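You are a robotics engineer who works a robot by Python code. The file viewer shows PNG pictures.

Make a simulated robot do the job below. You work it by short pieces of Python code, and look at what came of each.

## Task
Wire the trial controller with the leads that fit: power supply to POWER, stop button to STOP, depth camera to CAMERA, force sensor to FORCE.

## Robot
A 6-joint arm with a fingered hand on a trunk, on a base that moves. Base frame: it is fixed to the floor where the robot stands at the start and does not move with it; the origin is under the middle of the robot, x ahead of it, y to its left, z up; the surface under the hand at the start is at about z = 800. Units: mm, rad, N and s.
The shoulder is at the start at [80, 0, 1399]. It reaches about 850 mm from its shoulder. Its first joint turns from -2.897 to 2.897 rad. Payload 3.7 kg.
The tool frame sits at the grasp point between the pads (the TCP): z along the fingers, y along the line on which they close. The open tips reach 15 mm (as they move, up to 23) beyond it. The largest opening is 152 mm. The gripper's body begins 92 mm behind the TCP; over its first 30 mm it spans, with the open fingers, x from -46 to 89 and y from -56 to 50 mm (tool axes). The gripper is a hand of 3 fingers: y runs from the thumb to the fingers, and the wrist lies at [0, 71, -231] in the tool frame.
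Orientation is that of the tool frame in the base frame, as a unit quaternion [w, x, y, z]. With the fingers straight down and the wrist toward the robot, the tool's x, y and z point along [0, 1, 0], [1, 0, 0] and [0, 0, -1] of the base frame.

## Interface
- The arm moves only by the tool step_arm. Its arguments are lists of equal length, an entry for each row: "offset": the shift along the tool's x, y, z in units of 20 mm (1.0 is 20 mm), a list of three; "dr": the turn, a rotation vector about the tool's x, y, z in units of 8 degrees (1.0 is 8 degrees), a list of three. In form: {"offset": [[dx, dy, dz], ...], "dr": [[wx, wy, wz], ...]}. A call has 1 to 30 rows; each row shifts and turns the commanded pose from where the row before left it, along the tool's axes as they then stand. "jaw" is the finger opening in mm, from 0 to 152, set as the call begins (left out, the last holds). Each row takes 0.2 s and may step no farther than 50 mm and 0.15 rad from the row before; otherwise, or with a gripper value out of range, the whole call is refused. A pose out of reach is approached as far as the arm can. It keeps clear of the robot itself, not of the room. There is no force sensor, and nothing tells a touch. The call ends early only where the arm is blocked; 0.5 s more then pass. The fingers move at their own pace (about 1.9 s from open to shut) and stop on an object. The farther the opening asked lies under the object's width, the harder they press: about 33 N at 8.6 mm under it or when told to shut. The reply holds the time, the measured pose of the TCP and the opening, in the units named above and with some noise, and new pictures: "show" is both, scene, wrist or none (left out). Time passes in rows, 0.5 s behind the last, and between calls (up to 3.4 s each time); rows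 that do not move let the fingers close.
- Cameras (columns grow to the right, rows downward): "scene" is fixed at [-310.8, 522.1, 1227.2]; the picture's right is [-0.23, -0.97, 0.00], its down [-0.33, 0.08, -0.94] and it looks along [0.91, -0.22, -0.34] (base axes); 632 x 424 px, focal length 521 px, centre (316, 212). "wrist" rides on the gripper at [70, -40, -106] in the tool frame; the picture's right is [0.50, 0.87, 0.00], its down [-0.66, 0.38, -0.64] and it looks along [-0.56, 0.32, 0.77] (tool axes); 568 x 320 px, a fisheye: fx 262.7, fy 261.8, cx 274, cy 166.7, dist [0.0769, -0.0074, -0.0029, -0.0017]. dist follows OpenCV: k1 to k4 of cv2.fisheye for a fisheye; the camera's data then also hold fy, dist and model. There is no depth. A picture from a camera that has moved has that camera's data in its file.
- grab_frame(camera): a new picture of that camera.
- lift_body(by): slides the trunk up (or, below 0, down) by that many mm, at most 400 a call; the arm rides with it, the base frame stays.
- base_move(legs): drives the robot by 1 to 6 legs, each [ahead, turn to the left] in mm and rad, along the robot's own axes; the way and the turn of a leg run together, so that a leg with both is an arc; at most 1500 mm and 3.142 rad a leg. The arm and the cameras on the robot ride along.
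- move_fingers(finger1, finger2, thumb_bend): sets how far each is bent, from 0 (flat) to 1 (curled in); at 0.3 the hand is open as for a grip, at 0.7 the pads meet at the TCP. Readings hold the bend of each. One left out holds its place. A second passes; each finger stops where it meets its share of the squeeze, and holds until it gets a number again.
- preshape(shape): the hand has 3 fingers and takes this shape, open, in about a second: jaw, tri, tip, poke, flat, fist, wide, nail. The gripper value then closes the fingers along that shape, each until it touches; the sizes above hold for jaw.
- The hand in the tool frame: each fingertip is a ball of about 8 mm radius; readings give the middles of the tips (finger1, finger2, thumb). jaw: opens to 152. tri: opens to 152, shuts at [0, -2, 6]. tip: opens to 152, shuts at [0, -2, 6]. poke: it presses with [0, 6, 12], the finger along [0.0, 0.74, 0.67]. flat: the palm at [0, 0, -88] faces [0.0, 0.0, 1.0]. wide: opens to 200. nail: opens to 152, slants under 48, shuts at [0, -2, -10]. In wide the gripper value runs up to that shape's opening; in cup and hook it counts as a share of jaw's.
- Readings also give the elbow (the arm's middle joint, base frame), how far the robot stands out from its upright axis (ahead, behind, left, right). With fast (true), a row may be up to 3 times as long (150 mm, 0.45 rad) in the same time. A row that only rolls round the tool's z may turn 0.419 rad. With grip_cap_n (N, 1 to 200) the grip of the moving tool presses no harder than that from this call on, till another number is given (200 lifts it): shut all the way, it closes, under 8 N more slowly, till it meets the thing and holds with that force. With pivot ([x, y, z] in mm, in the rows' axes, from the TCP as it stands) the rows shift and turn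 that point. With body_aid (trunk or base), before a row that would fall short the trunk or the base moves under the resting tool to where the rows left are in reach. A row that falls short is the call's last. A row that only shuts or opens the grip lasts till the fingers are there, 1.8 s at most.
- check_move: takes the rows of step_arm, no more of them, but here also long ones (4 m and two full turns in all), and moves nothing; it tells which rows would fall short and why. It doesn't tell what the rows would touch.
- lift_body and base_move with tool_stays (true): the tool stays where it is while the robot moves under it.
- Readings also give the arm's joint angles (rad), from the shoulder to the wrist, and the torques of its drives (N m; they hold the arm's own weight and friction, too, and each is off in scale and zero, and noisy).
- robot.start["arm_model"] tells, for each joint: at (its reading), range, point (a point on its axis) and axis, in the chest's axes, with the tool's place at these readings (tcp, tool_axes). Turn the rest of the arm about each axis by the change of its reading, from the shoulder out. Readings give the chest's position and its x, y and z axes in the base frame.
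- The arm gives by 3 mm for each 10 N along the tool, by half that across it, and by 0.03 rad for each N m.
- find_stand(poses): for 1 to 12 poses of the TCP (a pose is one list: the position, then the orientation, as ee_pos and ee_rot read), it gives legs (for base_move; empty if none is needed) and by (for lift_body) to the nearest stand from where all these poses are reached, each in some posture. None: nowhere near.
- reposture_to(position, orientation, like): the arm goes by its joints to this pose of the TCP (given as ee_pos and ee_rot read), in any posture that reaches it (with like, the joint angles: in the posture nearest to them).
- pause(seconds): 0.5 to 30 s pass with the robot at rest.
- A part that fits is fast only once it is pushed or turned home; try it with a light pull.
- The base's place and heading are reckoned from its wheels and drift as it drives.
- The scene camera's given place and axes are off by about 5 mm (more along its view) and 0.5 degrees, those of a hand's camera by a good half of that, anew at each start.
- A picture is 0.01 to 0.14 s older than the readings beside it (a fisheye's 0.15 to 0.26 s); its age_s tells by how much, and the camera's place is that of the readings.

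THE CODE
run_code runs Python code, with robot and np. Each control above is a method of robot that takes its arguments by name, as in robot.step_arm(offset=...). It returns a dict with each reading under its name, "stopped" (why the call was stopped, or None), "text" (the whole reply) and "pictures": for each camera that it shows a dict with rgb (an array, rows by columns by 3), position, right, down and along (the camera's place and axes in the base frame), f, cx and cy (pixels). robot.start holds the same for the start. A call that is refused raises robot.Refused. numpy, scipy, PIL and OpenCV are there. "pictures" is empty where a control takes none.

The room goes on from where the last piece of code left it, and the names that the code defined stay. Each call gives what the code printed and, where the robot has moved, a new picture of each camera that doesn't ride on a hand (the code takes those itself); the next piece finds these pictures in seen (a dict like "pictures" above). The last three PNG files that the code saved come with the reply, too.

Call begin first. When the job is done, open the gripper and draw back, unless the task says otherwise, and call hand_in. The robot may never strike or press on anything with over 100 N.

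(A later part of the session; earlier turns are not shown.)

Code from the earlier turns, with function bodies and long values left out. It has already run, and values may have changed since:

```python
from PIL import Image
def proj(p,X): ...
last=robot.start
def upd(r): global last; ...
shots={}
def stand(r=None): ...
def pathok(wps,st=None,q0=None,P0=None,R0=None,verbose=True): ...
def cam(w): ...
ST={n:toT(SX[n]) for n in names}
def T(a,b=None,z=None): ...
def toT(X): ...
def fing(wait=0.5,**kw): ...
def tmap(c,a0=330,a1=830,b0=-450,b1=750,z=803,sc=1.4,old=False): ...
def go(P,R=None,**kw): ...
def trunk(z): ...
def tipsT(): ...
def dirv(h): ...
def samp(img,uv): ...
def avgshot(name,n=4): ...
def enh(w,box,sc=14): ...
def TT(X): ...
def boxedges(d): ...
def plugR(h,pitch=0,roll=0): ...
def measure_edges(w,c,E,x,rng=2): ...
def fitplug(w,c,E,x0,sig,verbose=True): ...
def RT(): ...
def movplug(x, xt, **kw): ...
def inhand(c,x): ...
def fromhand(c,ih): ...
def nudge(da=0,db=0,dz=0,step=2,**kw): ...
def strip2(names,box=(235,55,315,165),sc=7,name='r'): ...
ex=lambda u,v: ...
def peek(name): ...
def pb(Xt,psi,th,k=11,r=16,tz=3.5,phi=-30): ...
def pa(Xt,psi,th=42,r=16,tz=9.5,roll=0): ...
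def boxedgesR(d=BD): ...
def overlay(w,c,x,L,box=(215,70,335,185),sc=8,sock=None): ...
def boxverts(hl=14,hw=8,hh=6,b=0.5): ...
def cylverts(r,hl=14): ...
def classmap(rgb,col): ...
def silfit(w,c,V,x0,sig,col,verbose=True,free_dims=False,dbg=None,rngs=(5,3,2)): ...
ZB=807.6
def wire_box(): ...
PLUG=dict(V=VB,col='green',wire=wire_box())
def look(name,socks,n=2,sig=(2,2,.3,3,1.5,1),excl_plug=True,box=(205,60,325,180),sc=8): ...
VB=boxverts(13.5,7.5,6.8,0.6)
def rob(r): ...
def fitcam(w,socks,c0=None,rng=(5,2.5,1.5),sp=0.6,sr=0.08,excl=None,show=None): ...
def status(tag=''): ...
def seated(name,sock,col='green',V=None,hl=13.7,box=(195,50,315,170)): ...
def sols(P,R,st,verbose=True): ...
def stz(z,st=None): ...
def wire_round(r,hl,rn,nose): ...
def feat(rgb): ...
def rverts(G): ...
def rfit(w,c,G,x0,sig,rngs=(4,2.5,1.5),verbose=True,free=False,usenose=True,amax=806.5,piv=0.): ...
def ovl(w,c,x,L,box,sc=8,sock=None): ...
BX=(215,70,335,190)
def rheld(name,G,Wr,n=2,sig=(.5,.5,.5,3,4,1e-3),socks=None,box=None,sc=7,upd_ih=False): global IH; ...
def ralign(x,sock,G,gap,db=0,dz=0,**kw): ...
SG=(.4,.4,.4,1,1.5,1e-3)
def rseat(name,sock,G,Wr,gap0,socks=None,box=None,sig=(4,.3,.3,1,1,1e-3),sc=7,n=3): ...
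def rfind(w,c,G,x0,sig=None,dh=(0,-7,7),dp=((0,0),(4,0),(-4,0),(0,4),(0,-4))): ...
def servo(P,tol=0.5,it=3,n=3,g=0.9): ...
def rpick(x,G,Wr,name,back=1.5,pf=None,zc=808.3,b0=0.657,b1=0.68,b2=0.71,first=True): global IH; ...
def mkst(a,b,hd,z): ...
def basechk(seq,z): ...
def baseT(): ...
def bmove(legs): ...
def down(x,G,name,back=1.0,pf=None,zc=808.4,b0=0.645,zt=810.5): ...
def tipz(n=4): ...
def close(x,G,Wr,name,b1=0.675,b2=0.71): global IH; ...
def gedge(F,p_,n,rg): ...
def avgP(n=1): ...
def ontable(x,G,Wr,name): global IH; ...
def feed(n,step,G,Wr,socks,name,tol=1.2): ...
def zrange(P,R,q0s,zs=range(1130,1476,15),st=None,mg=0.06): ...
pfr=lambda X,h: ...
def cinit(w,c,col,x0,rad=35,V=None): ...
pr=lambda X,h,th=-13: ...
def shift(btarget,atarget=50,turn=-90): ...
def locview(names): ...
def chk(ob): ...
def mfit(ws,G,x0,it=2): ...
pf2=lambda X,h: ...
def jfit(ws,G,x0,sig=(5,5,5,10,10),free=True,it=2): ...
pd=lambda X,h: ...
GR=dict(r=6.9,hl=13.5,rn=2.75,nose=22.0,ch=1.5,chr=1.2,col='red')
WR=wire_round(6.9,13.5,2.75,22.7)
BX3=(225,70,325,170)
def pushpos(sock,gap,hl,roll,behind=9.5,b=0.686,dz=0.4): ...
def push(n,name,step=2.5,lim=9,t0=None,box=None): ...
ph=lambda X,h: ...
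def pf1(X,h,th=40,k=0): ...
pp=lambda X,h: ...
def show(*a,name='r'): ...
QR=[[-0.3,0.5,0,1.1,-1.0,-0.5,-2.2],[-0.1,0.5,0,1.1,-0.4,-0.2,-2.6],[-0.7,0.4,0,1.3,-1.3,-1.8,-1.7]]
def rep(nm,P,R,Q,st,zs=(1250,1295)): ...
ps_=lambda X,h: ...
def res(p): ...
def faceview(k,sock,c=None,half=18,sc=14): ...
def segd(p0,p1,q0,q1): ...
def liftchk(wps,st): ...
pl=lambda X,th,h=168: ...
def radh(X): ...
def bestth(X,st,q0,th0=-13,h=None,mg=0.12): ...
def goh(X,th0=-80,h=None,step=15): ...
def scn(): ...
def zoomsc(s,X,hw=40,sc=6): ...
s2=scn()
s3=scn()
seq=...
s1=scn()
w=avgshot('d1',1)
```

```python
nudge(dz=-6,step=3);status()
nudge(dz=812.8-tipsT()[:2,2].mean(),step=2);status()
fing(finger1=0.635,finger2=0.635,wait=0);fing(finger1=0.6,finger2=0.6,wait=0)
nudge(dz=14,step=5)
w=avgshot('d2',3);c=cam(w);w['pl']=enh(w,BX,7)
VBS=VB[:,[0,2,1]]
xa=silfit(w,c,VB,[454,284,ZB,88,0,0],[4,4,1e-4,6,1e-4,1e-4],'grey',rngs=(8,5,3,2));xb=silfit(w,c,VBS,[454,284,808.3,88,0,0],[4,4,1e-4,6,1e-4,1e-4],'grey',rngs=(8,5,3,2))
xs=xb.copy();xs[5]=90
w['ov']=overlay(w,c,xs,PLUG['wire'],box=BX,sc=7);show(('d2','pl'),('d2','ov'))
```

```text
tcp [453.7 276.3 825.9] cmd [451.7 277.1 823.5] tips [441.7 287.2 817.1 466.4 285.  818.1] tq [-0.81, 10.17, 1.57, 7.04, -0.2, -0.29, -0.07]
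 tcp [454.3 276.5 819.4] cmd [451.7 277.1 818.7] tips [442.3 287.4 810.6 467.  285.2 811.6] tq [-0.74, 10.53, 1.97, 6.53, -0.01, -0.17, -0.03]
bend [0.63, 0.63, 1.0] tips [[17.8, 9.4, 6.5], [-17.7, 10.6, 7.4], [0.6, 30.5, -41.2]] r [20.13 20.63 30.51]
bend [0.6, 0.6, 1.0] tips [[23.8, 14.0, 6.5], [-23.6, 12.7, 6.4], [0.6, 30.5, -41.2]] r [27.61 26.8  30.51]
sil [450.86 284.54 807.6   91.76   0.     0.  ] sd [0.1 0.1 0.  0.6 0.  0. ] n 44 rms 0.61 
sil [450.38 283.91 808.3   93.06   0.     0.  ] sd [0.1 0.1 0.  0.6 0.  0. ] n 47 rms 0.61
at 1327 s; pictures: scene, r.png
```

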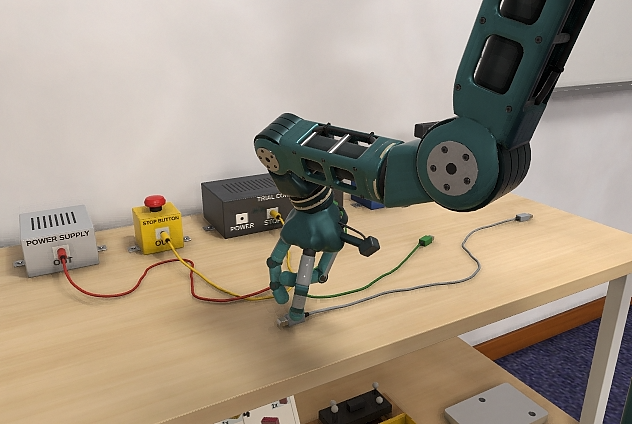

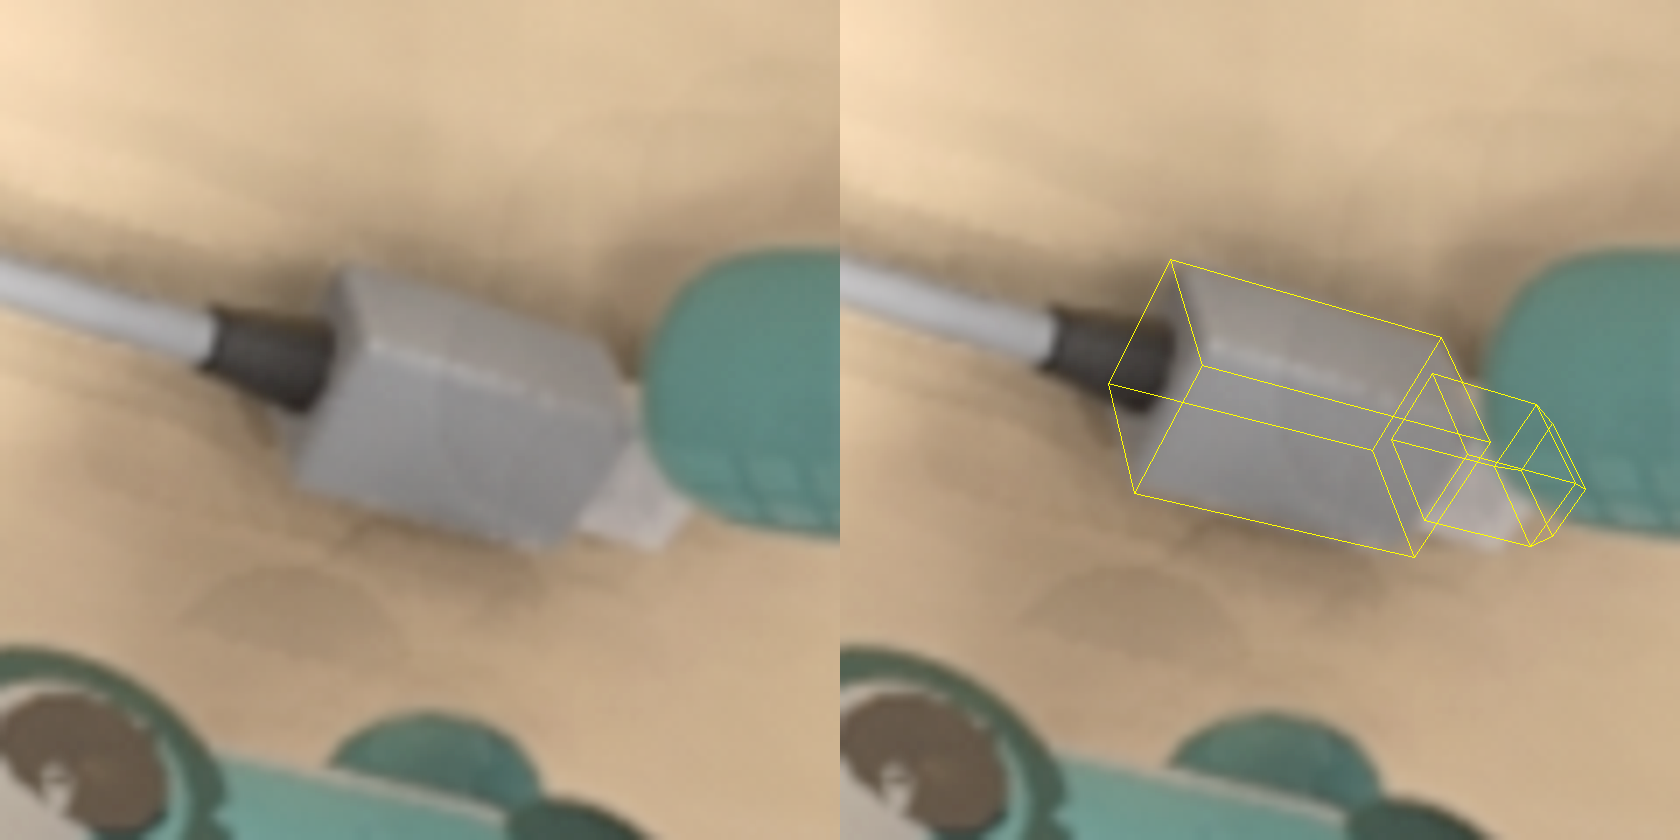

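```python
fing(finger1=0.53,finger2=0.53,wait=0)
for i,(X,h) in enumerate([((451,284,832),268),((451,284,832),225),((451,284,832),305)]):
    try:
        go(*ps_(X,h),step=10,verbose=False);w=avgshot('d%d'%(i+3),3);c=cam(w)
        x=silfit(w,c,VB,[451,284.5,ZB,91,0,0],[3,3,1,5,2,15],'grey',rngs=(6,4,3,2))
        w['pl']=enh(w,(225,80,345,200),5);w['ov']=overlay(w,c,x,PLUG['wire'],box=(225,80,345,200),sc=5)
    except Exception as e: print(e)
show(('d3','pl'),('d4','pl'),('d5','pl'));show(('d3','ov'),('d4','ov'),('d5','ov'),name='r2')
```

```text
bend [0.53, 0.53, 1.0] tips [[34.1, 19.8, 5.1], [-35.3, 19.8, 6.1], [0.6, 30.5, -41.2]] r [39.43 40.47 30.51]
sil [449.1  282.89 809.38  91.56   1.38   3.11] sd [0.3 0.3 0.5 0.9 1.3 2. ] n 46 rms 0.43 
  q [-0.31  0.14  0.    1.47 -0.22 -2.01 -0.52] worst 6.6 margin 0.0 jump 0.07 elbow [ 204.  202. 1097.] min 1097
not ok
sil [451.81 283.9  808.11  90.72   0.81   3.36] sd [0.1 0.7 0.8 0.4 1.6 0.8] n 42 rms 0.49 
Traceback (most recent call last):
  File "code242", line 8, in <module>
    show(('d3','pl'),('d4','pl'),('d5','pl'));show(('d3','ov'),('d4','ov'),('d5','ov'),name='r2')
    ~~~~^^^^^^^^^^^^^^^^^^^^^^^^^^^^^^^^^^^^^
  File "code203", line 2, in show
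    L=[shots[k][f] for k,f in a];H=max(i.shape[0] for i in L)
       ~~~~~^^^
KeyError: 'd4'
at 1332 s; pictures: scene
```

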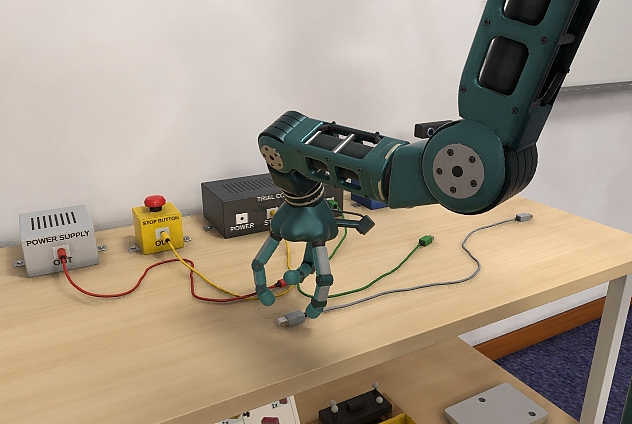

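```python
show(('d3','pl'),('d3','ov'),('d5','pl'));show(('d5','ov'),('c2','pl'),('c3','pl'),name='r2')
```

```text
at 1332 s; pictures: r.png, r2.png
```

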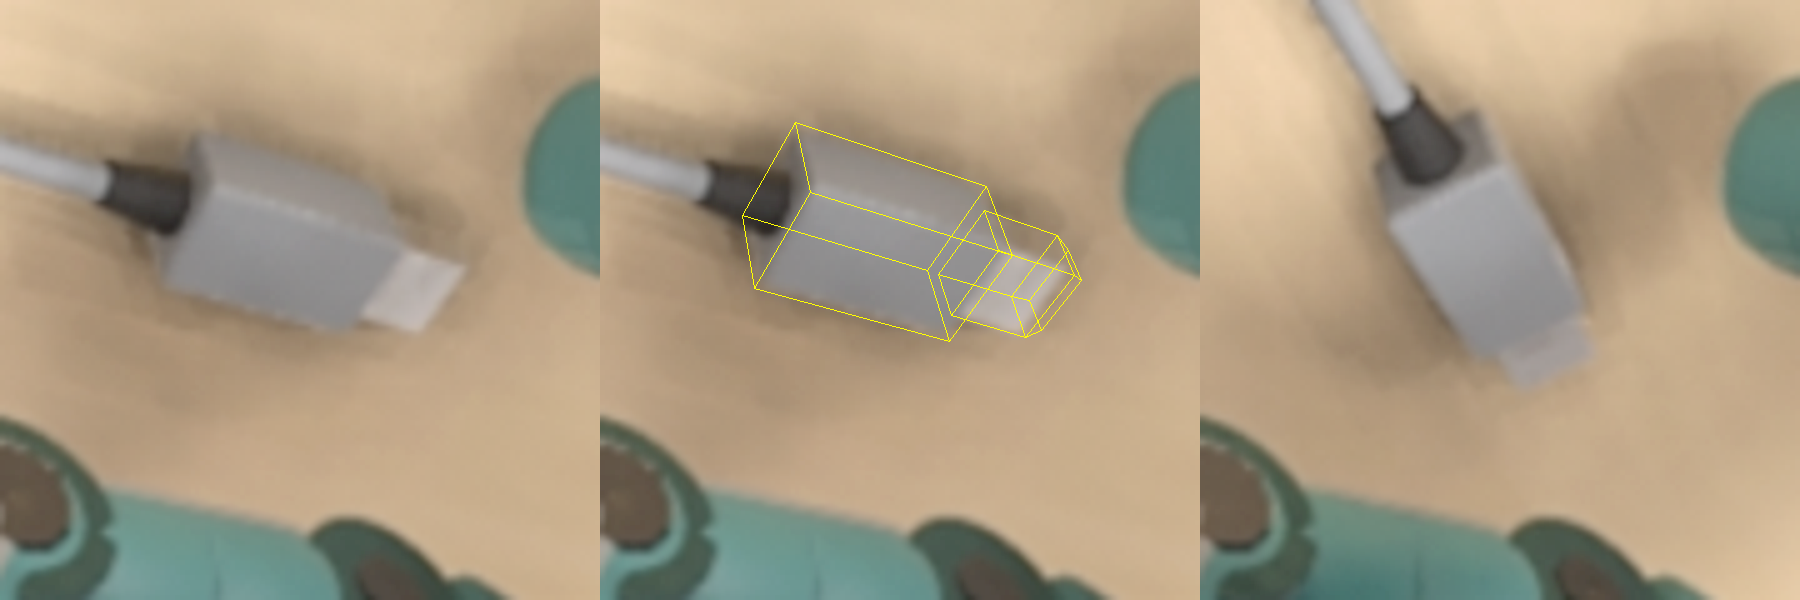

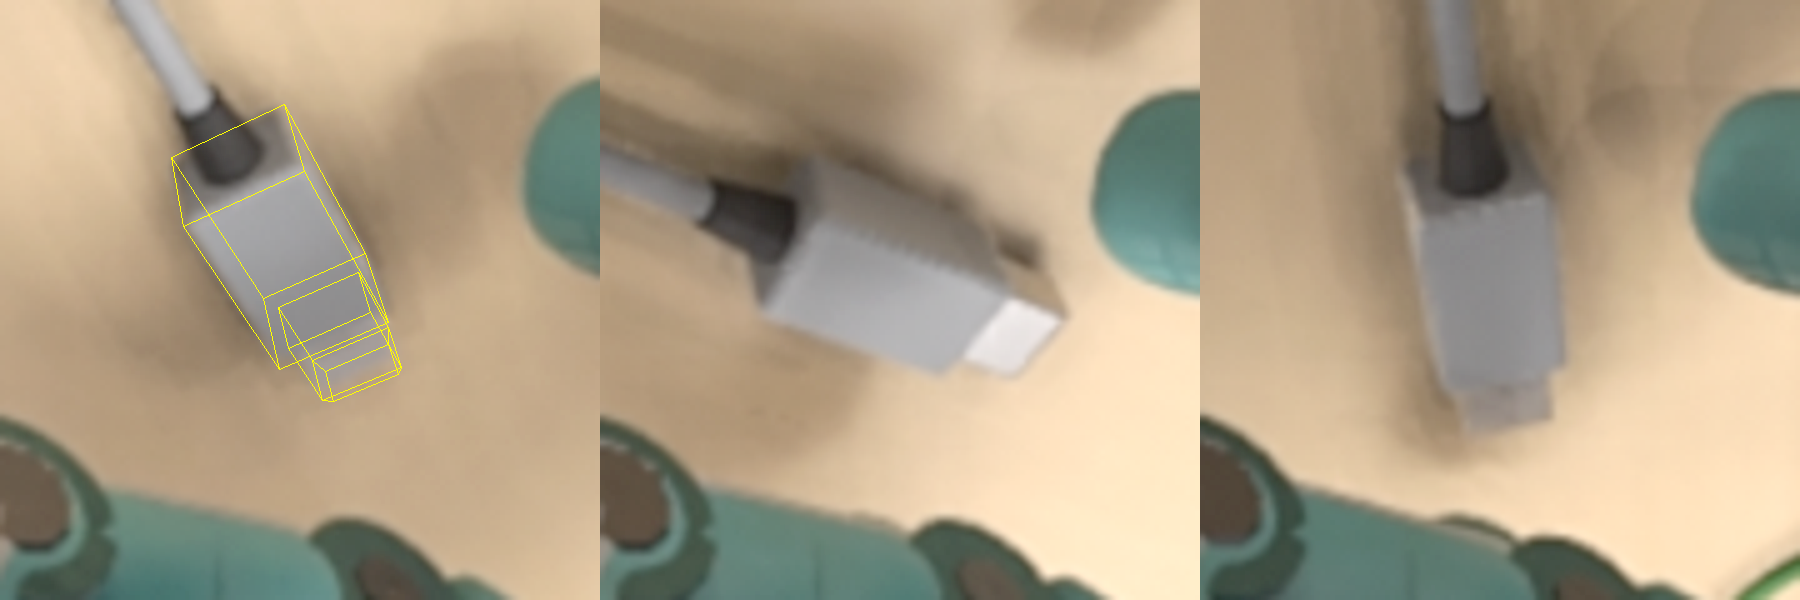

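```python
xg1=np.array([451,284,ZB,91,0,0])
go(*ps_((470,290,870),305),step=12)
wps=[pa((540,290,880),-55,th=15),pa((560,275,860),-55,th=30)]
pathok(wps)
for P,R in wps: go(P,R,step=15)
trunk(1320)
w=avgshot('g0',2);c=cam(w)
x=cinit(w,c,'red',[563,243,807.7,-70,0,0]);x=rfind(w,c,GR,x)
tmap(c,480,740,140,420,803,3).save('map.png')
for X in [(610,255,809),(660,255,809)]:
    for h in [-55,-65,-75,-85]: rep(str(X)+str(h),*pa(X,h),QR,stand(),zs=(1295,))
```

```text
at [476.2 282.1 873.4] err [ 1.  -0.4 -0.6] aerr [ 0.3 -0.  -0.2] q [-0.33  0.18  0.    1.58 -0.45 -1.62 -1.89]
  q [-0.54  0.33  0.    1.3  -0.96 -1.56 -1.64] worst 0.0 margin 0.4 jump 0.06 elbow [ 246.  251. 1118.] min 1102
  q [-0.61  0.4   0.    0.94 -1.23 -1.51 -1.35] worst 0.0 margin 0.4 jump 0.11 elbow [ 260.  273. 1129.] min 1102
at [544.2 286.  891.9] err [1.2 0.3 0.7] aerr [ 0.  -0.2  0.1] q [-0.55  0.33  0.    1.3  -0.96 -1.56 -1.64]
at [562.6 272.8 872.9] err [ 1.3 -0.4  0.7] aerr [ 0.  -0.2  0.4] q [-0.61  0.39  0.    0.96 -1.23 -1.51 -1.36]
trunk 1324.4 None elbow [ 248.  261. 1014.]
rfit [562.91 245.93 807.7  -74.17  -0.     0.  ] n 62 16 mad 0.26 
score 63
   (610, 255, 809)-55 [1205] [1340] [array([-0.59,  0.47,  0.  ,  1.  , -1.43, -1.55, -1.47])]
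   (610, 255, 809)-65 [1175] [1295] [array([-0.58,  0.65,  0.  ,  0.67, -1.39, -1.69, -1.3 ])]
   (610, 255, 809)-75 [1145] [1235] []
   (610, 255, 809)-85 [] [] []
   (660, 255, 809)-55 [1175] [1280] []
   (660, 255, 809)-65 [1130] [1235] []
   (660, 255, 809)-75 [1130] [1160] []
   (660, 255, 809)-85 [] [] []
at 1338 s; pictures: scene, map.png
```

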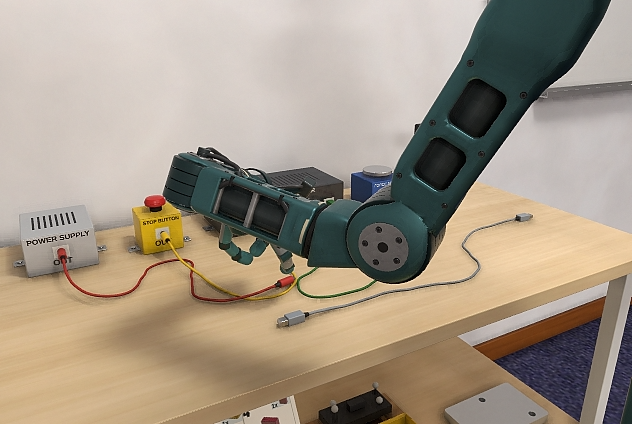

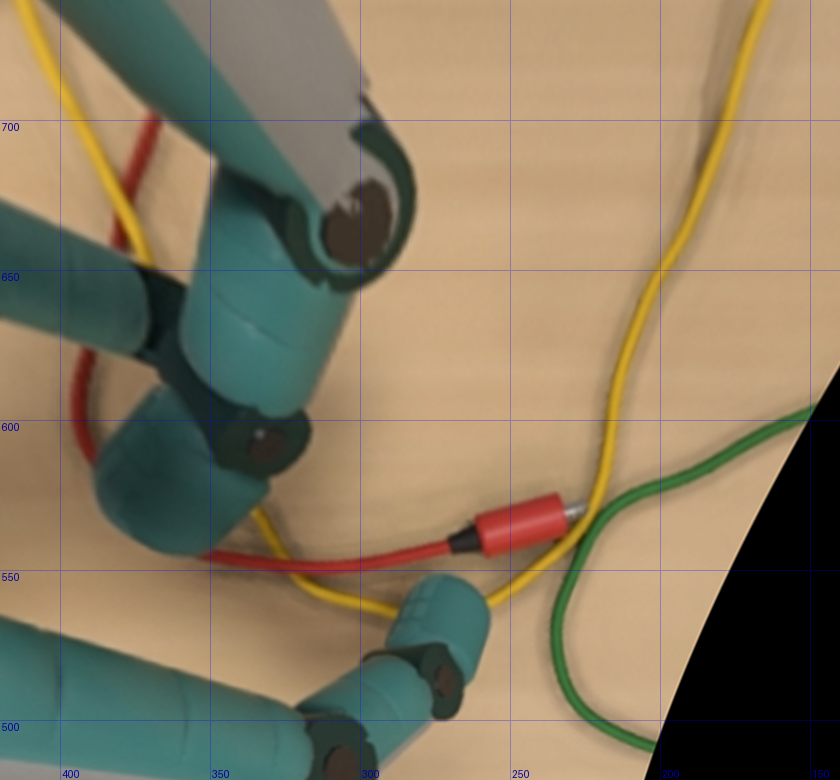

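```python
trunk(1255)
C0=x[:3]-2*dirv(x[3]);n0=dirv(x[3]+90)
C1=C0+22*dirv(x[3]+94)
wps=[pa((C0[0],C0[1],835),-70),pa((C0[0]+1,C0[1],816),-72),pa((C1[0],C1[1],816),-65),pa((C1[0],C1[1],809),-65),pa((640,245,835),-40),pa((720,232,842),-10),pa((770,229,839),0),pa((795,229,839),0)]
pathok(wps)
fing(finger1=0.63,finger2=0.63,wait=0)
go(*wps[0],step=10);w=avgshot('g1',2);c=cam(w);x=rfind(w,c,GR,x,dh=(0,),dp=((0,0),(2,2),(-2,-2)))
w['ov']=ovl(w,c,x,WR,BX,7);status();show(('g1','ov'))
```

```text
trunk 1254.8 None elbow [257. 269. 951.]
  q [-0.62  0.48  0.    1.23 -1.47 -1.87 -1.68] worst 0.0 margin 0.13 jump 0.1 elbow [279. 286. 969.] min 955
  q [-0.61  0.51  0.    1.11 -1.44 -1.89 -1.58] worst 0.0 margin 0.12 jump 0.1 elbow [287. 290. 974.] min 955
  q [-0.62  0.5   0.    1.14 -1.44 -1.77 -1.61] worst 0.0 margin 0.12 jump 0.1 elbow [283. 288. 971.] min 955
  q [-0.62  0.5   0.    1.11 -1.44 -1.77 -1.58] worst 0.0 margin 0.12 jump 0.1 elbow [283. 288. 972.] min 955
  q [-0.51  0.34  0.    1.47 -1.34 -1.27 -1.87] worst 0.0 margin 0.12 jump 0.1 elbow [254. 247. 945.] min 945
  q [-0.22  0.31  0.    1.53 -0.81 -0.58 -2.36] worst 0.1 margin 0.12 jump 0.12 elbow [262. 206. 941.] min 939
  q [-0.11  0.44  0.    1.33 -0.37 -0.35 -2.78] worst 0.1 margin 0.12 jump 0.18 elbow [301. 196. 960.] min 939
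  q [-0.1   0.52  0.    1.18 -0.42 -0.3  -2.72] worst 0.1 margin 0.12 jump 0.18 elbow [326. 197. 976.] min 939
bend [0.63, 0.63, 1.0] tips [[19.3, 10.8, 5.9], [-18.9, 11.3, 6.6], [0.6, 30.5, -41.2]] r [22.12 22.02 30.51]
at [560.8 247.8 846.7] err [-1.4 -0.4 -0.7] aerr [-0.3 -0.2  0.5] q [-0.62  0.48  0.    1.24 -1.47 -1.87 -1.68]
rfit [561.94 245.81 807.7  -74.71  -0.     0.  ] n 38 15 mad 0.2 
score 43
 tcp [560.6 247.9 846.7] cmd [561.9 248.1 847.2] tips [541.1 244.9 835.1 576.9 258.2 834.2] tq [-0.52, 15.68, 1.81, 7.29, -0.71, -0.01, -0.04]
at 1342 s; pictures: scene, r.png
```

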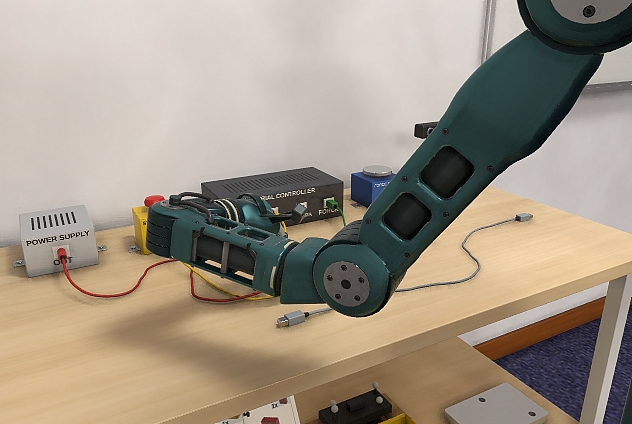

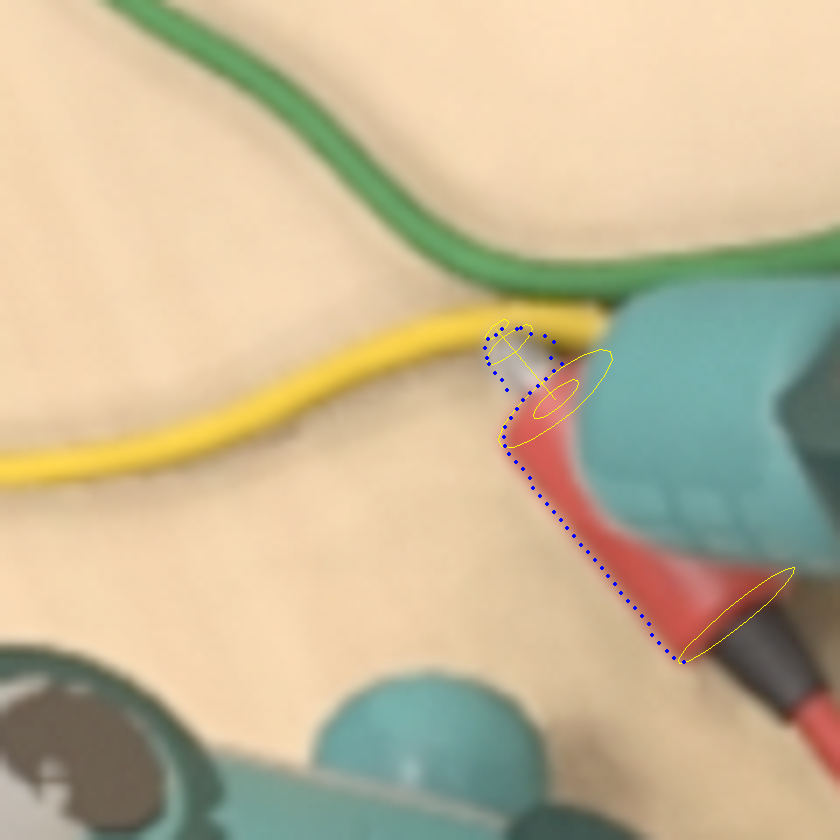

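```python
go(*wps[1],step=5,verbose=False);status()
go(*wps[2],step=3,verbose=False);status()
w=avgshot('g2',2);c=cam(w);x0=np.r_[C1+2*dirv(-65)-6*dirv(25),-66,0,0]
x=cinit(w,c,'red',x0);x=rfind(w,c,GR,x)
w['ov']=ovl(w,c,x,WR,BX,7);w['pl']=enh(w,BX,7);show(('g2','pl'),('g2','ov'))
```

```text
tcp [562.9 248.4 826.2] cmd [563.2 248.3 827.9] tips [543.3 246.2 814.6 579.6 258.  813.7] tq [-1.15, 16.22, 1.23, 6.7, -0.71, -0.14, 0.01]
 tcp [582.3 254.9 828.9] cmd [582.7 255.5 828.5] tips [563.8 249.9 816.6 597.7 266.5 816.4] tq [-0.57, 15.57, 1.82, 6.97, -0.71, 0.02, 0.06]
rfit [575.53 248.18 807.7  -68.45  -0.    -0.  ] n 53 17 mad 0.14 
score 64
at 1346 s; pictures: scene, r.png
```

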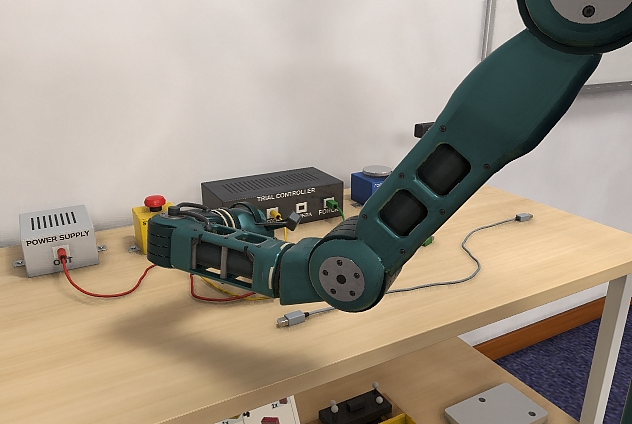

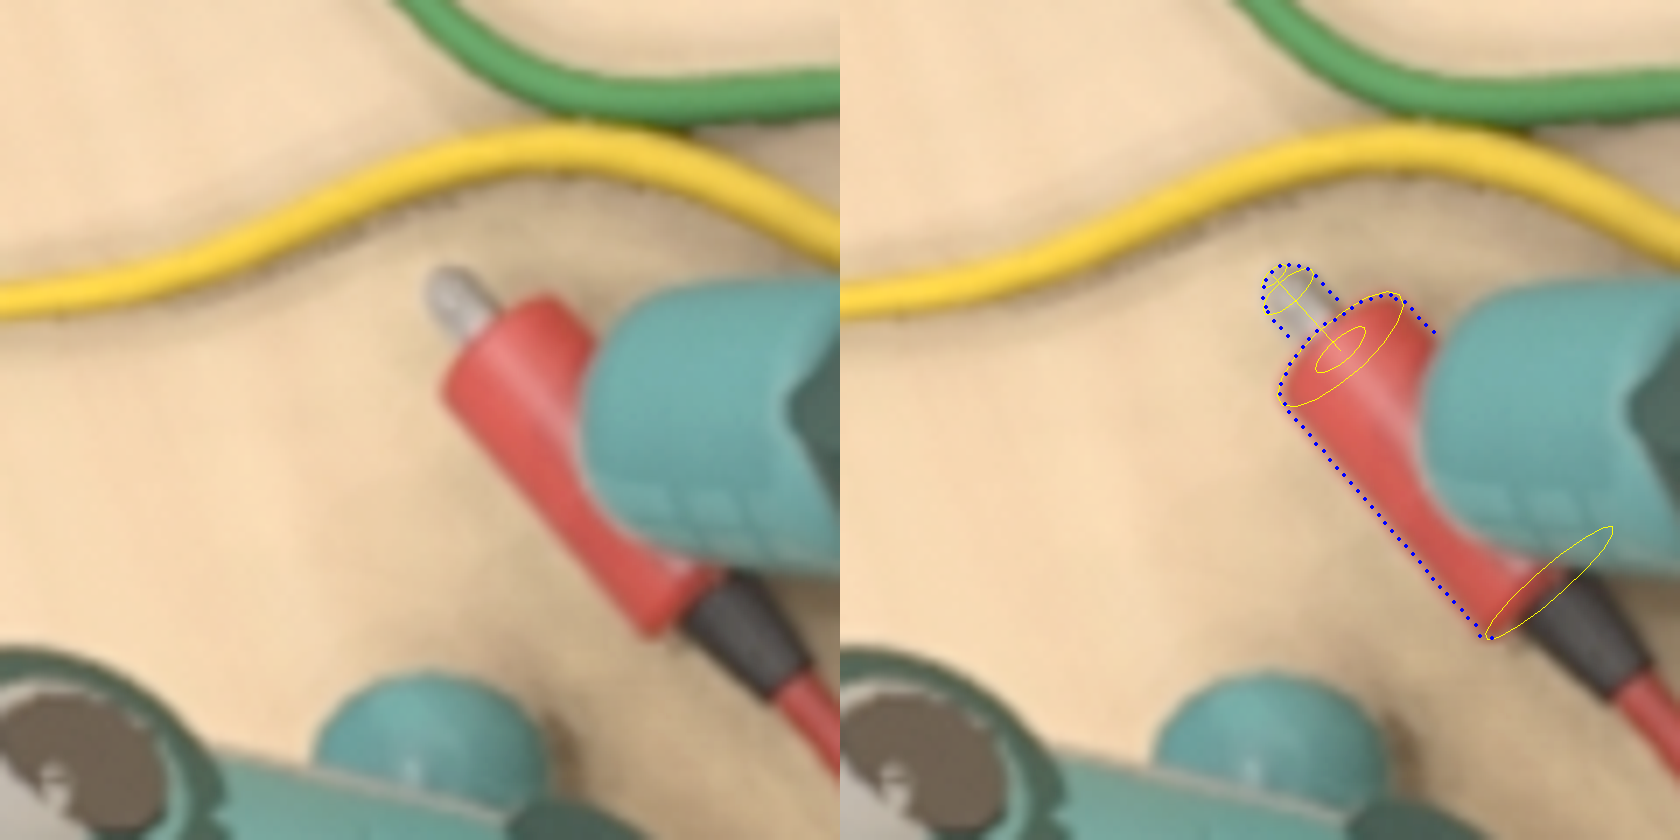

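```python
n=dirv(23);nudge(4*n[0],4*n[1],0)
fing(finger1=0.65,finger2=0.65,wait=0);status()
nudge(dz=810.6-tipsT()[:2,2].mean(),step=3);status()
w=avgshot('g3',2);c=cam(w);x=rfind(w,c,GR,x+np.r_[6*n,0,0,0])
tp=tipsT()[:2];print('tips rel',[(round((t-x[:3])@dirv(x[3]),1),round((t-x[:3])@dirv(x[3]+90),1)) for t in tp])
w['ov']=ovl(w,c,x,WR,BX,7);w['pl']=enh(w,BX,7);show(('g3','pl'),('g3','ov'))
```

```text
bend [0.66, 0.65, 1.0] tips [[13.6, 7.7, 5.9], [-14.4, 9.3, 5.9], [0.6, 30.5, -41.2]] r [15.63 17.14 30.51]
 tcp [586.8 258.1 827.5] cmd [586.4 257.1 828.5] tips [573.8 254.  817.9 598.7 266.8 816.9] tq [-0.58, 16.59, 1.5, 6.78, -0.83, -0.14, 0.0]
 tcp [587.3 258.  821.9] cmd [586.4 257.1 821.7] tips [570.3 252.7 810.8 599.2 266.8 811.3] tq [-1.1, 15.93, 1.39, 6.51, -0.74, -0.2, 0.04]
rfit [585.76 254.61 807.7  -62.04  -0.    -0.  ] n 51 16 mad 0.26 
score 47
tips rel [(np.float64(-5.2), np.float64(-11.9)), (np.float64(-4.6), np.float64(17.3))]
at 1350 s; pictures: scene, r.png
```

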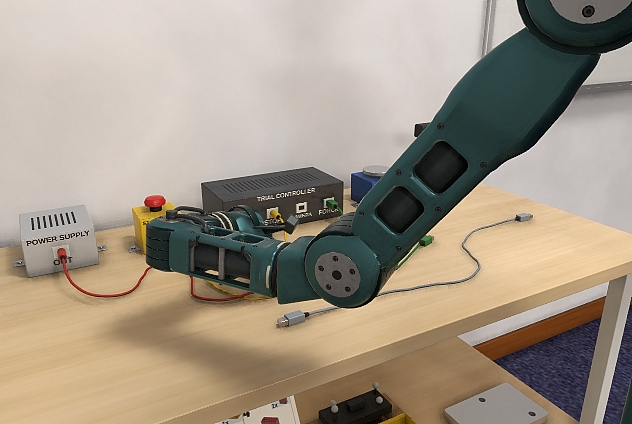

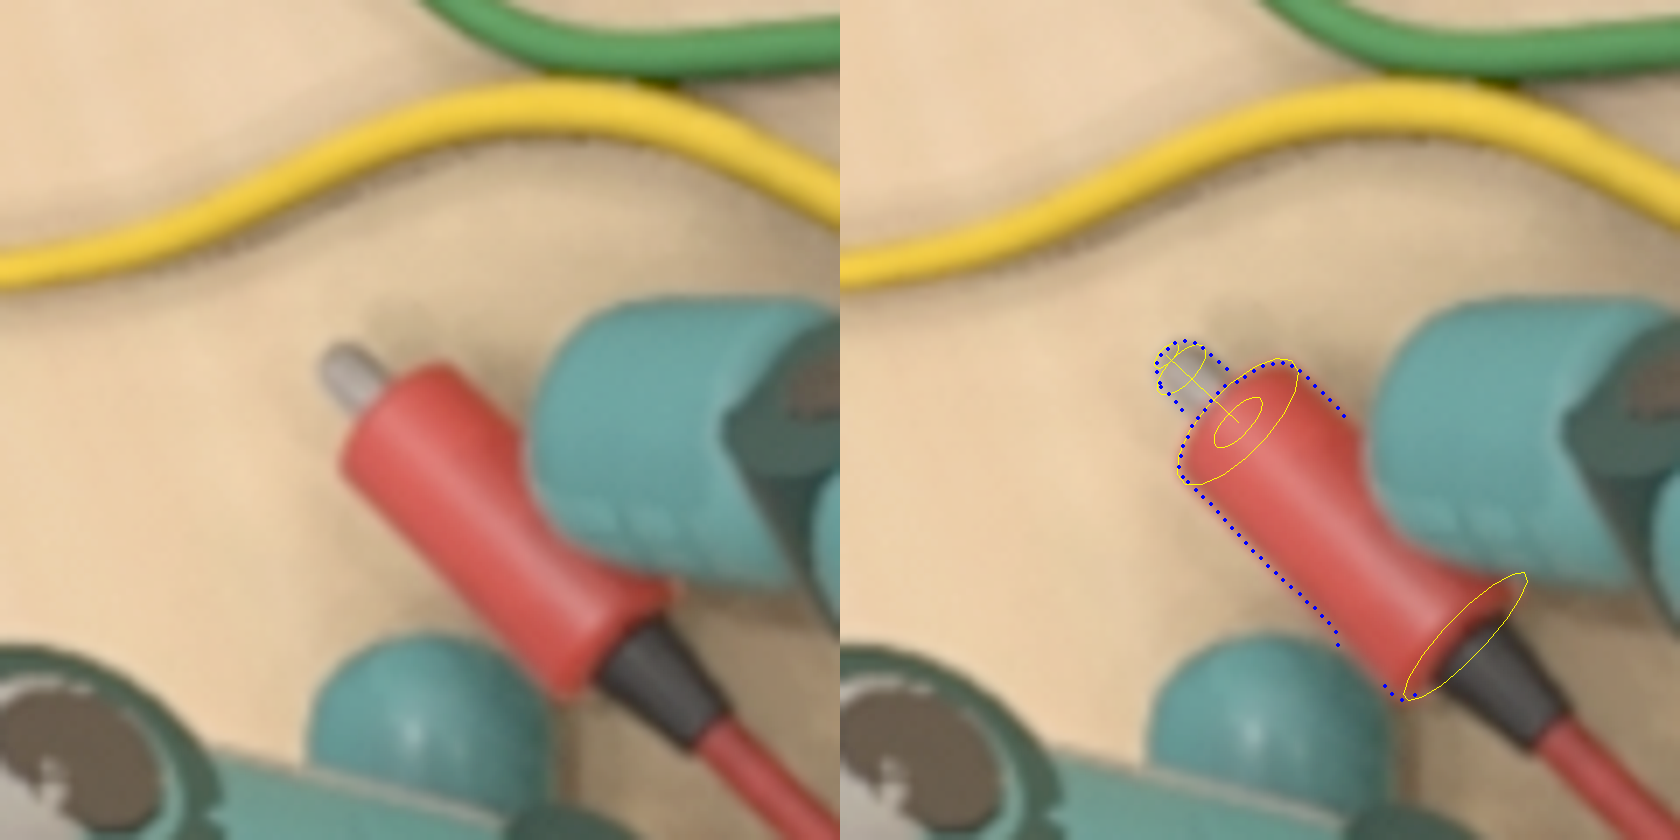

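```python
nudge(dz=-0.8);status()
fing(finger1=0.68,finger2=0.68,wait=0)
w,c,x=ontable(x,GR,WR,'g4')
nudge(dz=9,step=4)
w,c,x=rheld('g5',GR,WR,n=1)
go(*pa((640,248,835),-40),step=20,verbose=False,free=False)
go(*pa((720,234,842),-10,roll=-5),step=20,verbose=False,free=False)
go(*pa((765,229,839.5),0,roll=-8),step=12,verbose=False,free=False)
w,c,x=rheld('g6',GR,WR,socks=['power'],box=BX3,sig=SG)
IH=inhand(c,x)
if abs(x[3])<12 and abs(x[4])<12:
    ralign(x,'power',GR,3.5,0,0.3,verbose=False)
    w,c,x=rheld('g7',GR,WR,socks=['power'],box=BX3,sig=SG)
    show(('g6','ov'),('g7','ov'))
else: show(('g6','ov'))
Image.fromarray(w['rgb']).resize((1136,640),Image.BICUBIC).save('full.png')
```

```text
tcp [587.  258.7 820.8] cmd [586.4 257.1 820.9] tips [572.7 254.3 810.  598.8 267.5 810.2] tq [-0.74, 17.25, 1.6, 6.69, -0.75, -0.1, 0.02]
bend [0.66, 0.67, 1.0] tips [[12.3, 6.7, 8.1], [-12.1, 7.7, 8.0], [0.6, 30.5, -41.2]] r [14.01 14.34 30.51]
rfit [587.5  252.65 807.7  -61.12  -0.    -0.  ] n 40 15 mad 0.18 
score 43
g5 rigid [587.7 251.  816.  -61.1  -0.1] fit [588.1 250.9 815.7 -60.8  -3.1] tips [ 12.3   6.7   8.1 -12.2   7.5   6.8] tq [-0.54, 16.67, 1.44, 6.59]
g6 rigid [770.5 227.5 838.3   4.   -0.4] fit [770.4 227.5 838.    3.5  -1.2] tips [ 12.3   6.7   8.1 -10.    7.7   6.8] tq [-0.87, 16.25, 1.38, 8.19]
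   cam (28, 0.21, array([0.59, 0.08, 0.38])) tip-socket [-14.32  -0.48  -1.33] body [-36.97  -1.87  -0.84]
g7 rigid [781.1 229.8 839.8   0.2  -0.1] fit [781.1 230.  839.6   0.3  -1.5] tips [ 12.3   6.7   8.1 -10.    7.7   6.8] tq [-0.74, 17.78, 1.45, 8.73]
   cam (22, 0.24, array([-0.31,  0.18,  0.08])) tip-socket [-3.58  0.78  0.18] body [-26.27   0.66   0.77]
at 1360 s; pictures: scene, r.png, full.png
```

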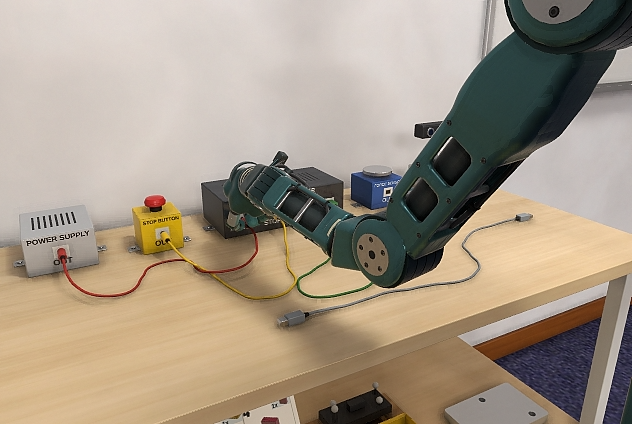

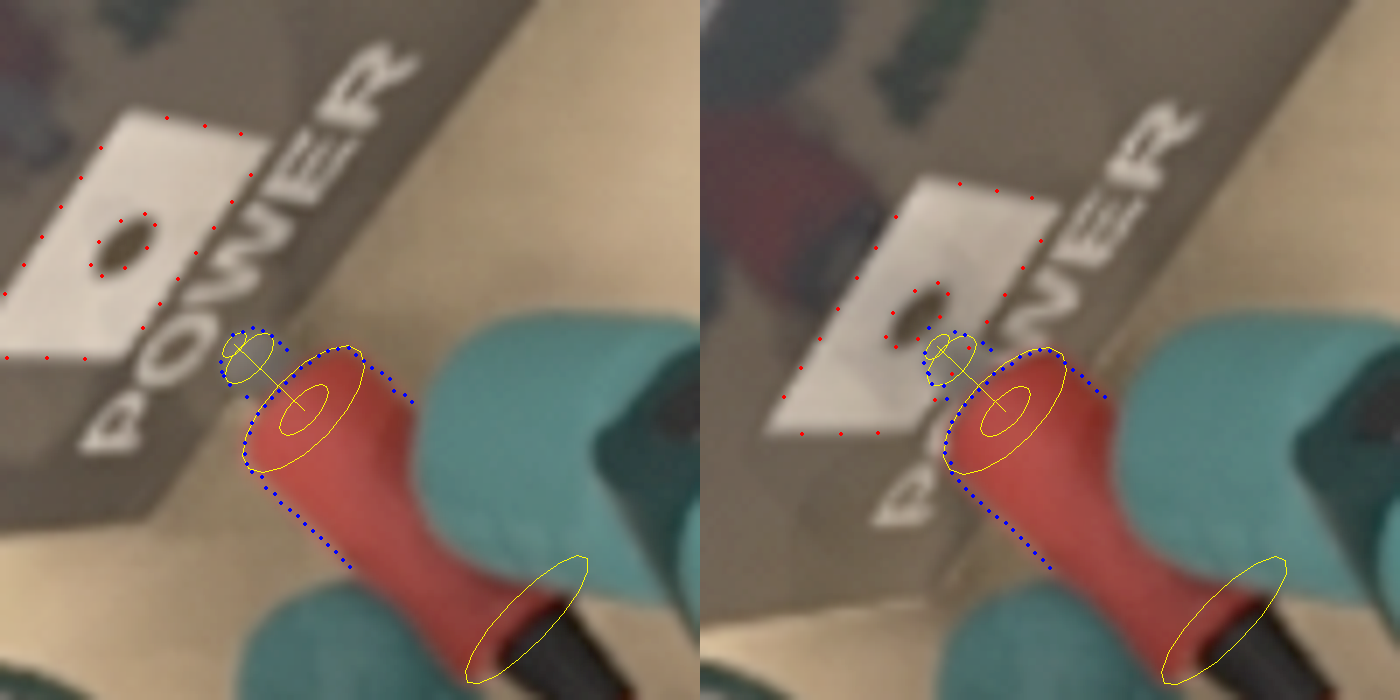

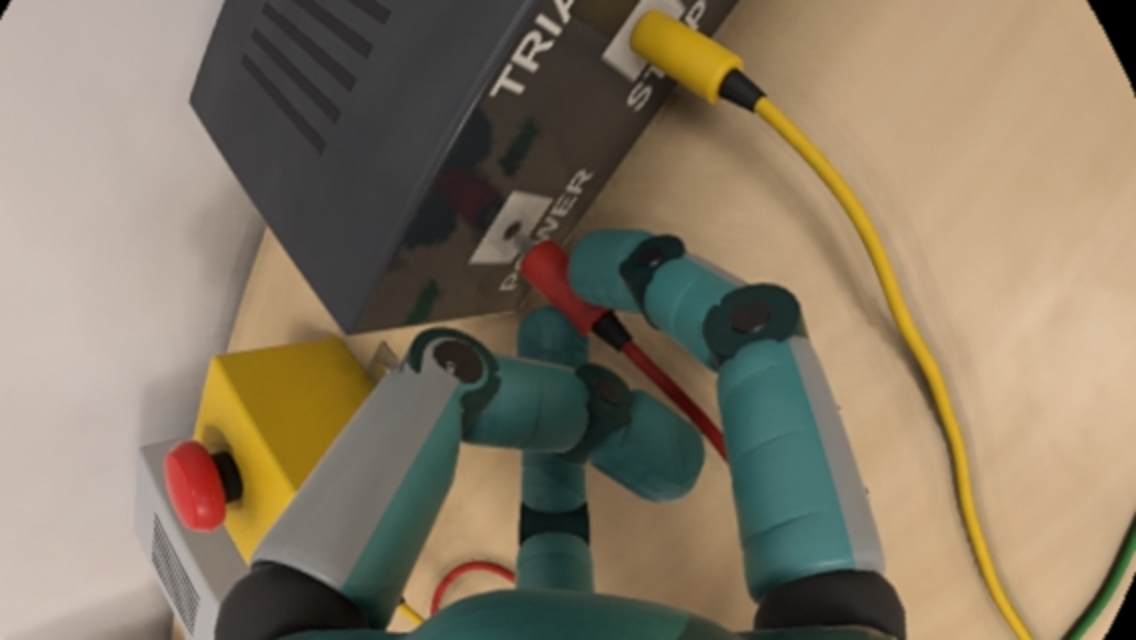

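```python
t0=last['joint torques'][1];IH=inhand(c,x)
nudge(da=2.0,db=-0.7,dz=0.0)
w,c,x=rheld('f0',GR,WR,n=1,socks=['power'],box=BX3,sig=(1.5,.5,.5,1.5,2,1e-3))
tip=x[:3]+plugR(*x[3:])@np.array([GR['nose'],0,0])-ST['power']
nudge(da=3.0,db=-0.7*tip[1],dz=-0.7*(tip[2]-0.1))
w,c,x=rheld('f1',GR,WR,n=1,socks=['power'],box=BX3,sig=(1.5,.5,.5,1.5,2,1e-3))
for i,s_ in enumerate([3,2,1.5]):
    nudge(da=s_)
    w,c,x=rheld('f%d'%(i+2),GR,WR,n=1,socks=['power'],box=BX3,sig=(2.5,.5,.5,1.5,2,1e-3))
    d=x[:3]-fromhand(c,IH)[:3];print('slip',d.round(1),'dT',round(last['joint torques'][1]-t0,1))
    if np.abs(d).max()>1.5: break
im=np.hstack([shots[k]['pl'][100:700,100:700] for k in ['f0','f1','f%d'%(i+2)]])
Image.fromarray(im).save('r2.png');status()
```

```text
f0 rigid [782.9 228.9 839.5   0.3  -1.5] fit [783.  228.8 839.4  -0.1   0.1] tips [ 12.3   6.7   8.1 -10.    7.7   6.8] tq [-0.77, 17.64, 1.31, 8.52]
   cam (21, 0.24, array([-0.04,  0.49,  0.36])) tip-socket [-1.64 -0.56  0.63] body [-24.34  -0.51   0.58]
f1 rigid [785.2 229.2 839.1   0.4  -1.5] fit [785.2 229.2 838.7   1.3  -1.3] tips [ 12.3   6.7   8.1 -11.7   6.    6.6] tq [-0.31, 19.29, 1.4, 8.81]
   cam (16, 0.12, array([0.23, 0.27, 0.27])) tip-socket [ 0.53  0.39 -0.62] body [-22.15  -0.11  -0.12]
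f2 rigid [786.7 229.3 838.9   0.3  -1.7] fit [786.5 229.4 838.6   0.1  -1.5] tips [ 12.3   6.7   8.1 -11.7   6.    6.6] tq [-0.57, 20.4, 1.5, 9.12]
   cam (15, 0.1, array([-0.56,  0.02, -0.15])) tip-socket [ 1.83  0.12 -0.84] body [-20.87   0.07  -0.26]
slip [-0.2  0.1 -0.3] dT 2.6
f3 rigid [788.  229.4 838.6   0.3  -1.7] fit [787.6 229.5 838.5   0.4  -1.6] tips [ 12.3   6.7   8.1 -11.7   6.    6.6] tq [-0.16, 21.47, 1.53, 9.05]
   cam (15, 0.15, array([ 0.12, -0.24,  0.01])) tip-socket [ 2.93  0.29 -1.04] body [-19.76   0.14  -0.39]
slip [-0.4  0.1 -0.2] dT 3.7
f4 rigid [789.8 230.  838.4   0.3  -1.7] fit [788.1 229.7 838.   -0.   -1.2] tips [10.5  6.2  6.6 -9.6  5.7  6.1] tq [-0.35, 20.14, 1.68, 8.49]
   cam (15, 0.17, array([-0.72, -0.47, -0.42])) tip-socket [ 3.47  0.3  -1.38] body [-19.22   0.31  -0.88]
slip [-1.6 -0.3 -0.5] dT 2.4
 tcp [785.  233.9 852.5] cmd [786.8 232.6 852.4] tips [784.3 222.3 845.  785.5 242.2 842.9] tq [-0.35, 20.14, 1.68, 8.49, -0.17, 0.71, -0.03]
at 1366 s; pictures: scene, r2.png
```

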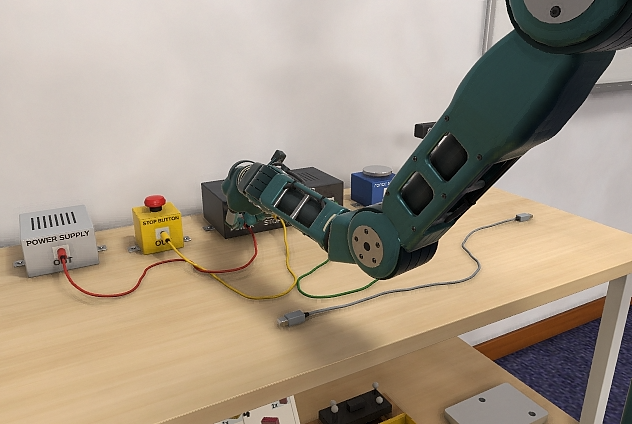

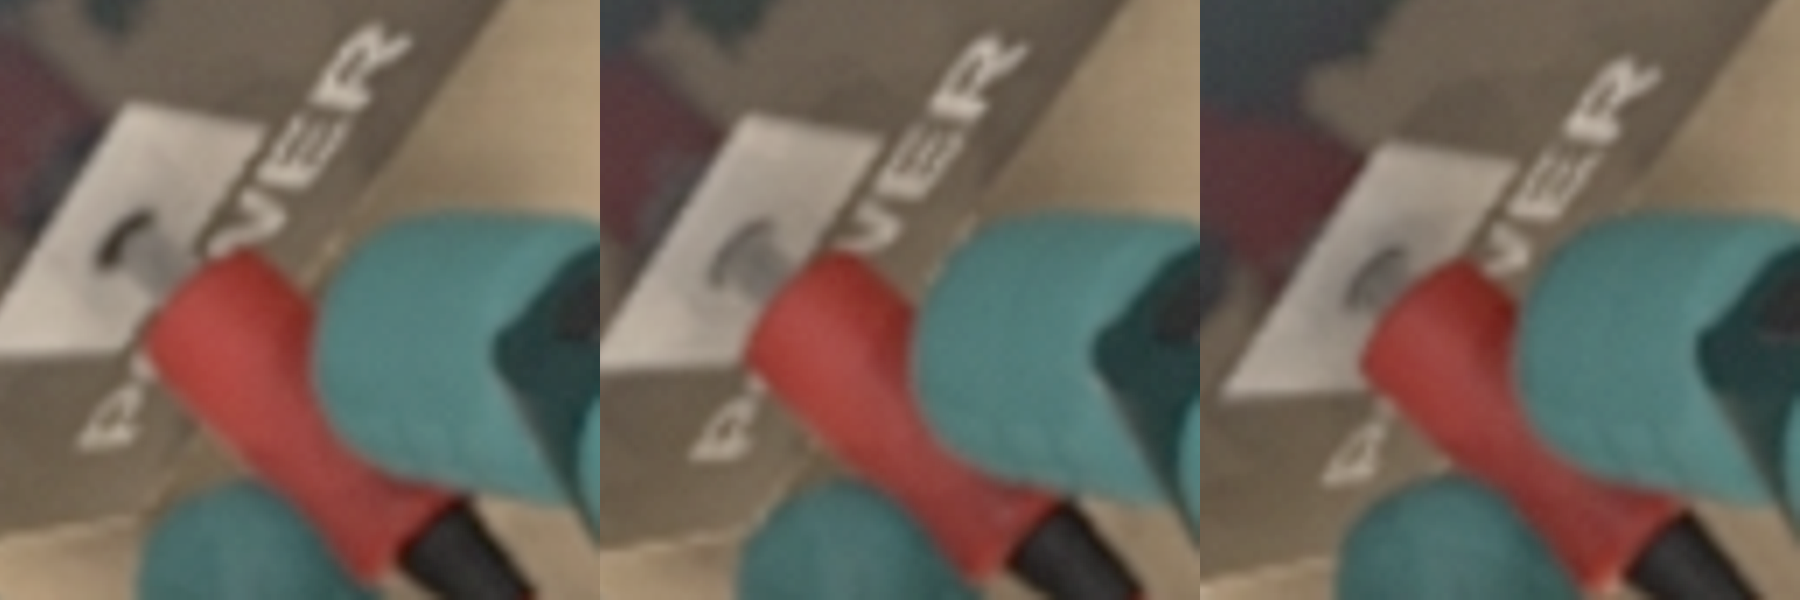

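```python
fing(finger1=0.62,finger2=0.62,wait=0)
w,c,x=rseat('f7','power',GR,WR,5.6,n=2);status()
gap=ST['power'][0]-x[0]-13.5
P,R=pa((807.4-gap-27-10.2,229.35,837.0),0,r=11,tz=6,roll=-3)
pathok([(P,R),(P+RT()@[18,0,0],R)])
go(P+[0,0,2],R,step=4);go(P,R,step=3);print(servo(P,it=3,tol=.5))
fing(finger1=0.675,finger2=0.675,wait=0);status()
w,c,x=rseat('p2','power',GR,WR,gap)
show(('p2','pl'),('p2','ov'))
```

```text
bend [0.62, 0.62, 1.0] tips [[21.0, 11.6, 6.9], [-21.1, 12.0, 6.4], [0.6, 30.5, -41.2]] r [23.99 24.27 30.51]
f7 (15, 0.11, array([-0.34, -0.32, -0.23])) gap 6.01 [-19.5   0.3  -0.5] [-0.2  0.1]
 tcp [787.4 232.4 853. ] cmd [786.8 232.6 852.4] tips [782.4 210.9 842.9 784.2 251.8 837.3] tq [-0.91, 18.19, 1.56, 8.18, -0.2, 0.46, -0.07]
  q [-0.13  0.42  0.    1.33 -0.44 -0.35 -2.76] worst 0.0 margin 0.24 jump 0.21 elbow [296. 199. 957.] min 957
  q [-0.12  0.48  0.    1.23 -0.48 -0.31 -2.72] worst 0.0 margin 0.24 jump 0.21 elbow [314. 200. 967.] min 957
at [763.4 228.6 846.6] err [-0.8 -1.2 -0.5] aerr [ 0.2  0.1 -0.1] q [-0.13  0.42  0.    1.33 -0.43 -0.35 -2.76]
at [765.1 229.6 844.6] err [ 0.8 -0.2 -0.5] aerr [0.2 0.2 0.1] q [-0.13  0.42  0.    1.32 -0.44 -0.35 -2.75]
[-0.4   0.05  1.03]
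bend [0.67, 0.67, 1.0] tips [[12.1, 7.1, 6.4], [-12.1, 6.9, 5.6], [0.6, 30.5, -41.2]] r [14.03 13.93 30.51]
 tcp [762.7 230.4 846.9] cmd [763.  229.9 847.1] tips [761.7 217.8 838.  761.2 242.  837.6] tq [-0.58, 16.77, 1.41, 8.02, -0.05, 0.6, 0.01]
p2 (15, 0.12, array([-0.24, -0.21, -0.18])) gap 6.12 [-19.6   0.1  -0.4] [0.3 0.4]
at 1374 s; pictures: scene, r.png
```

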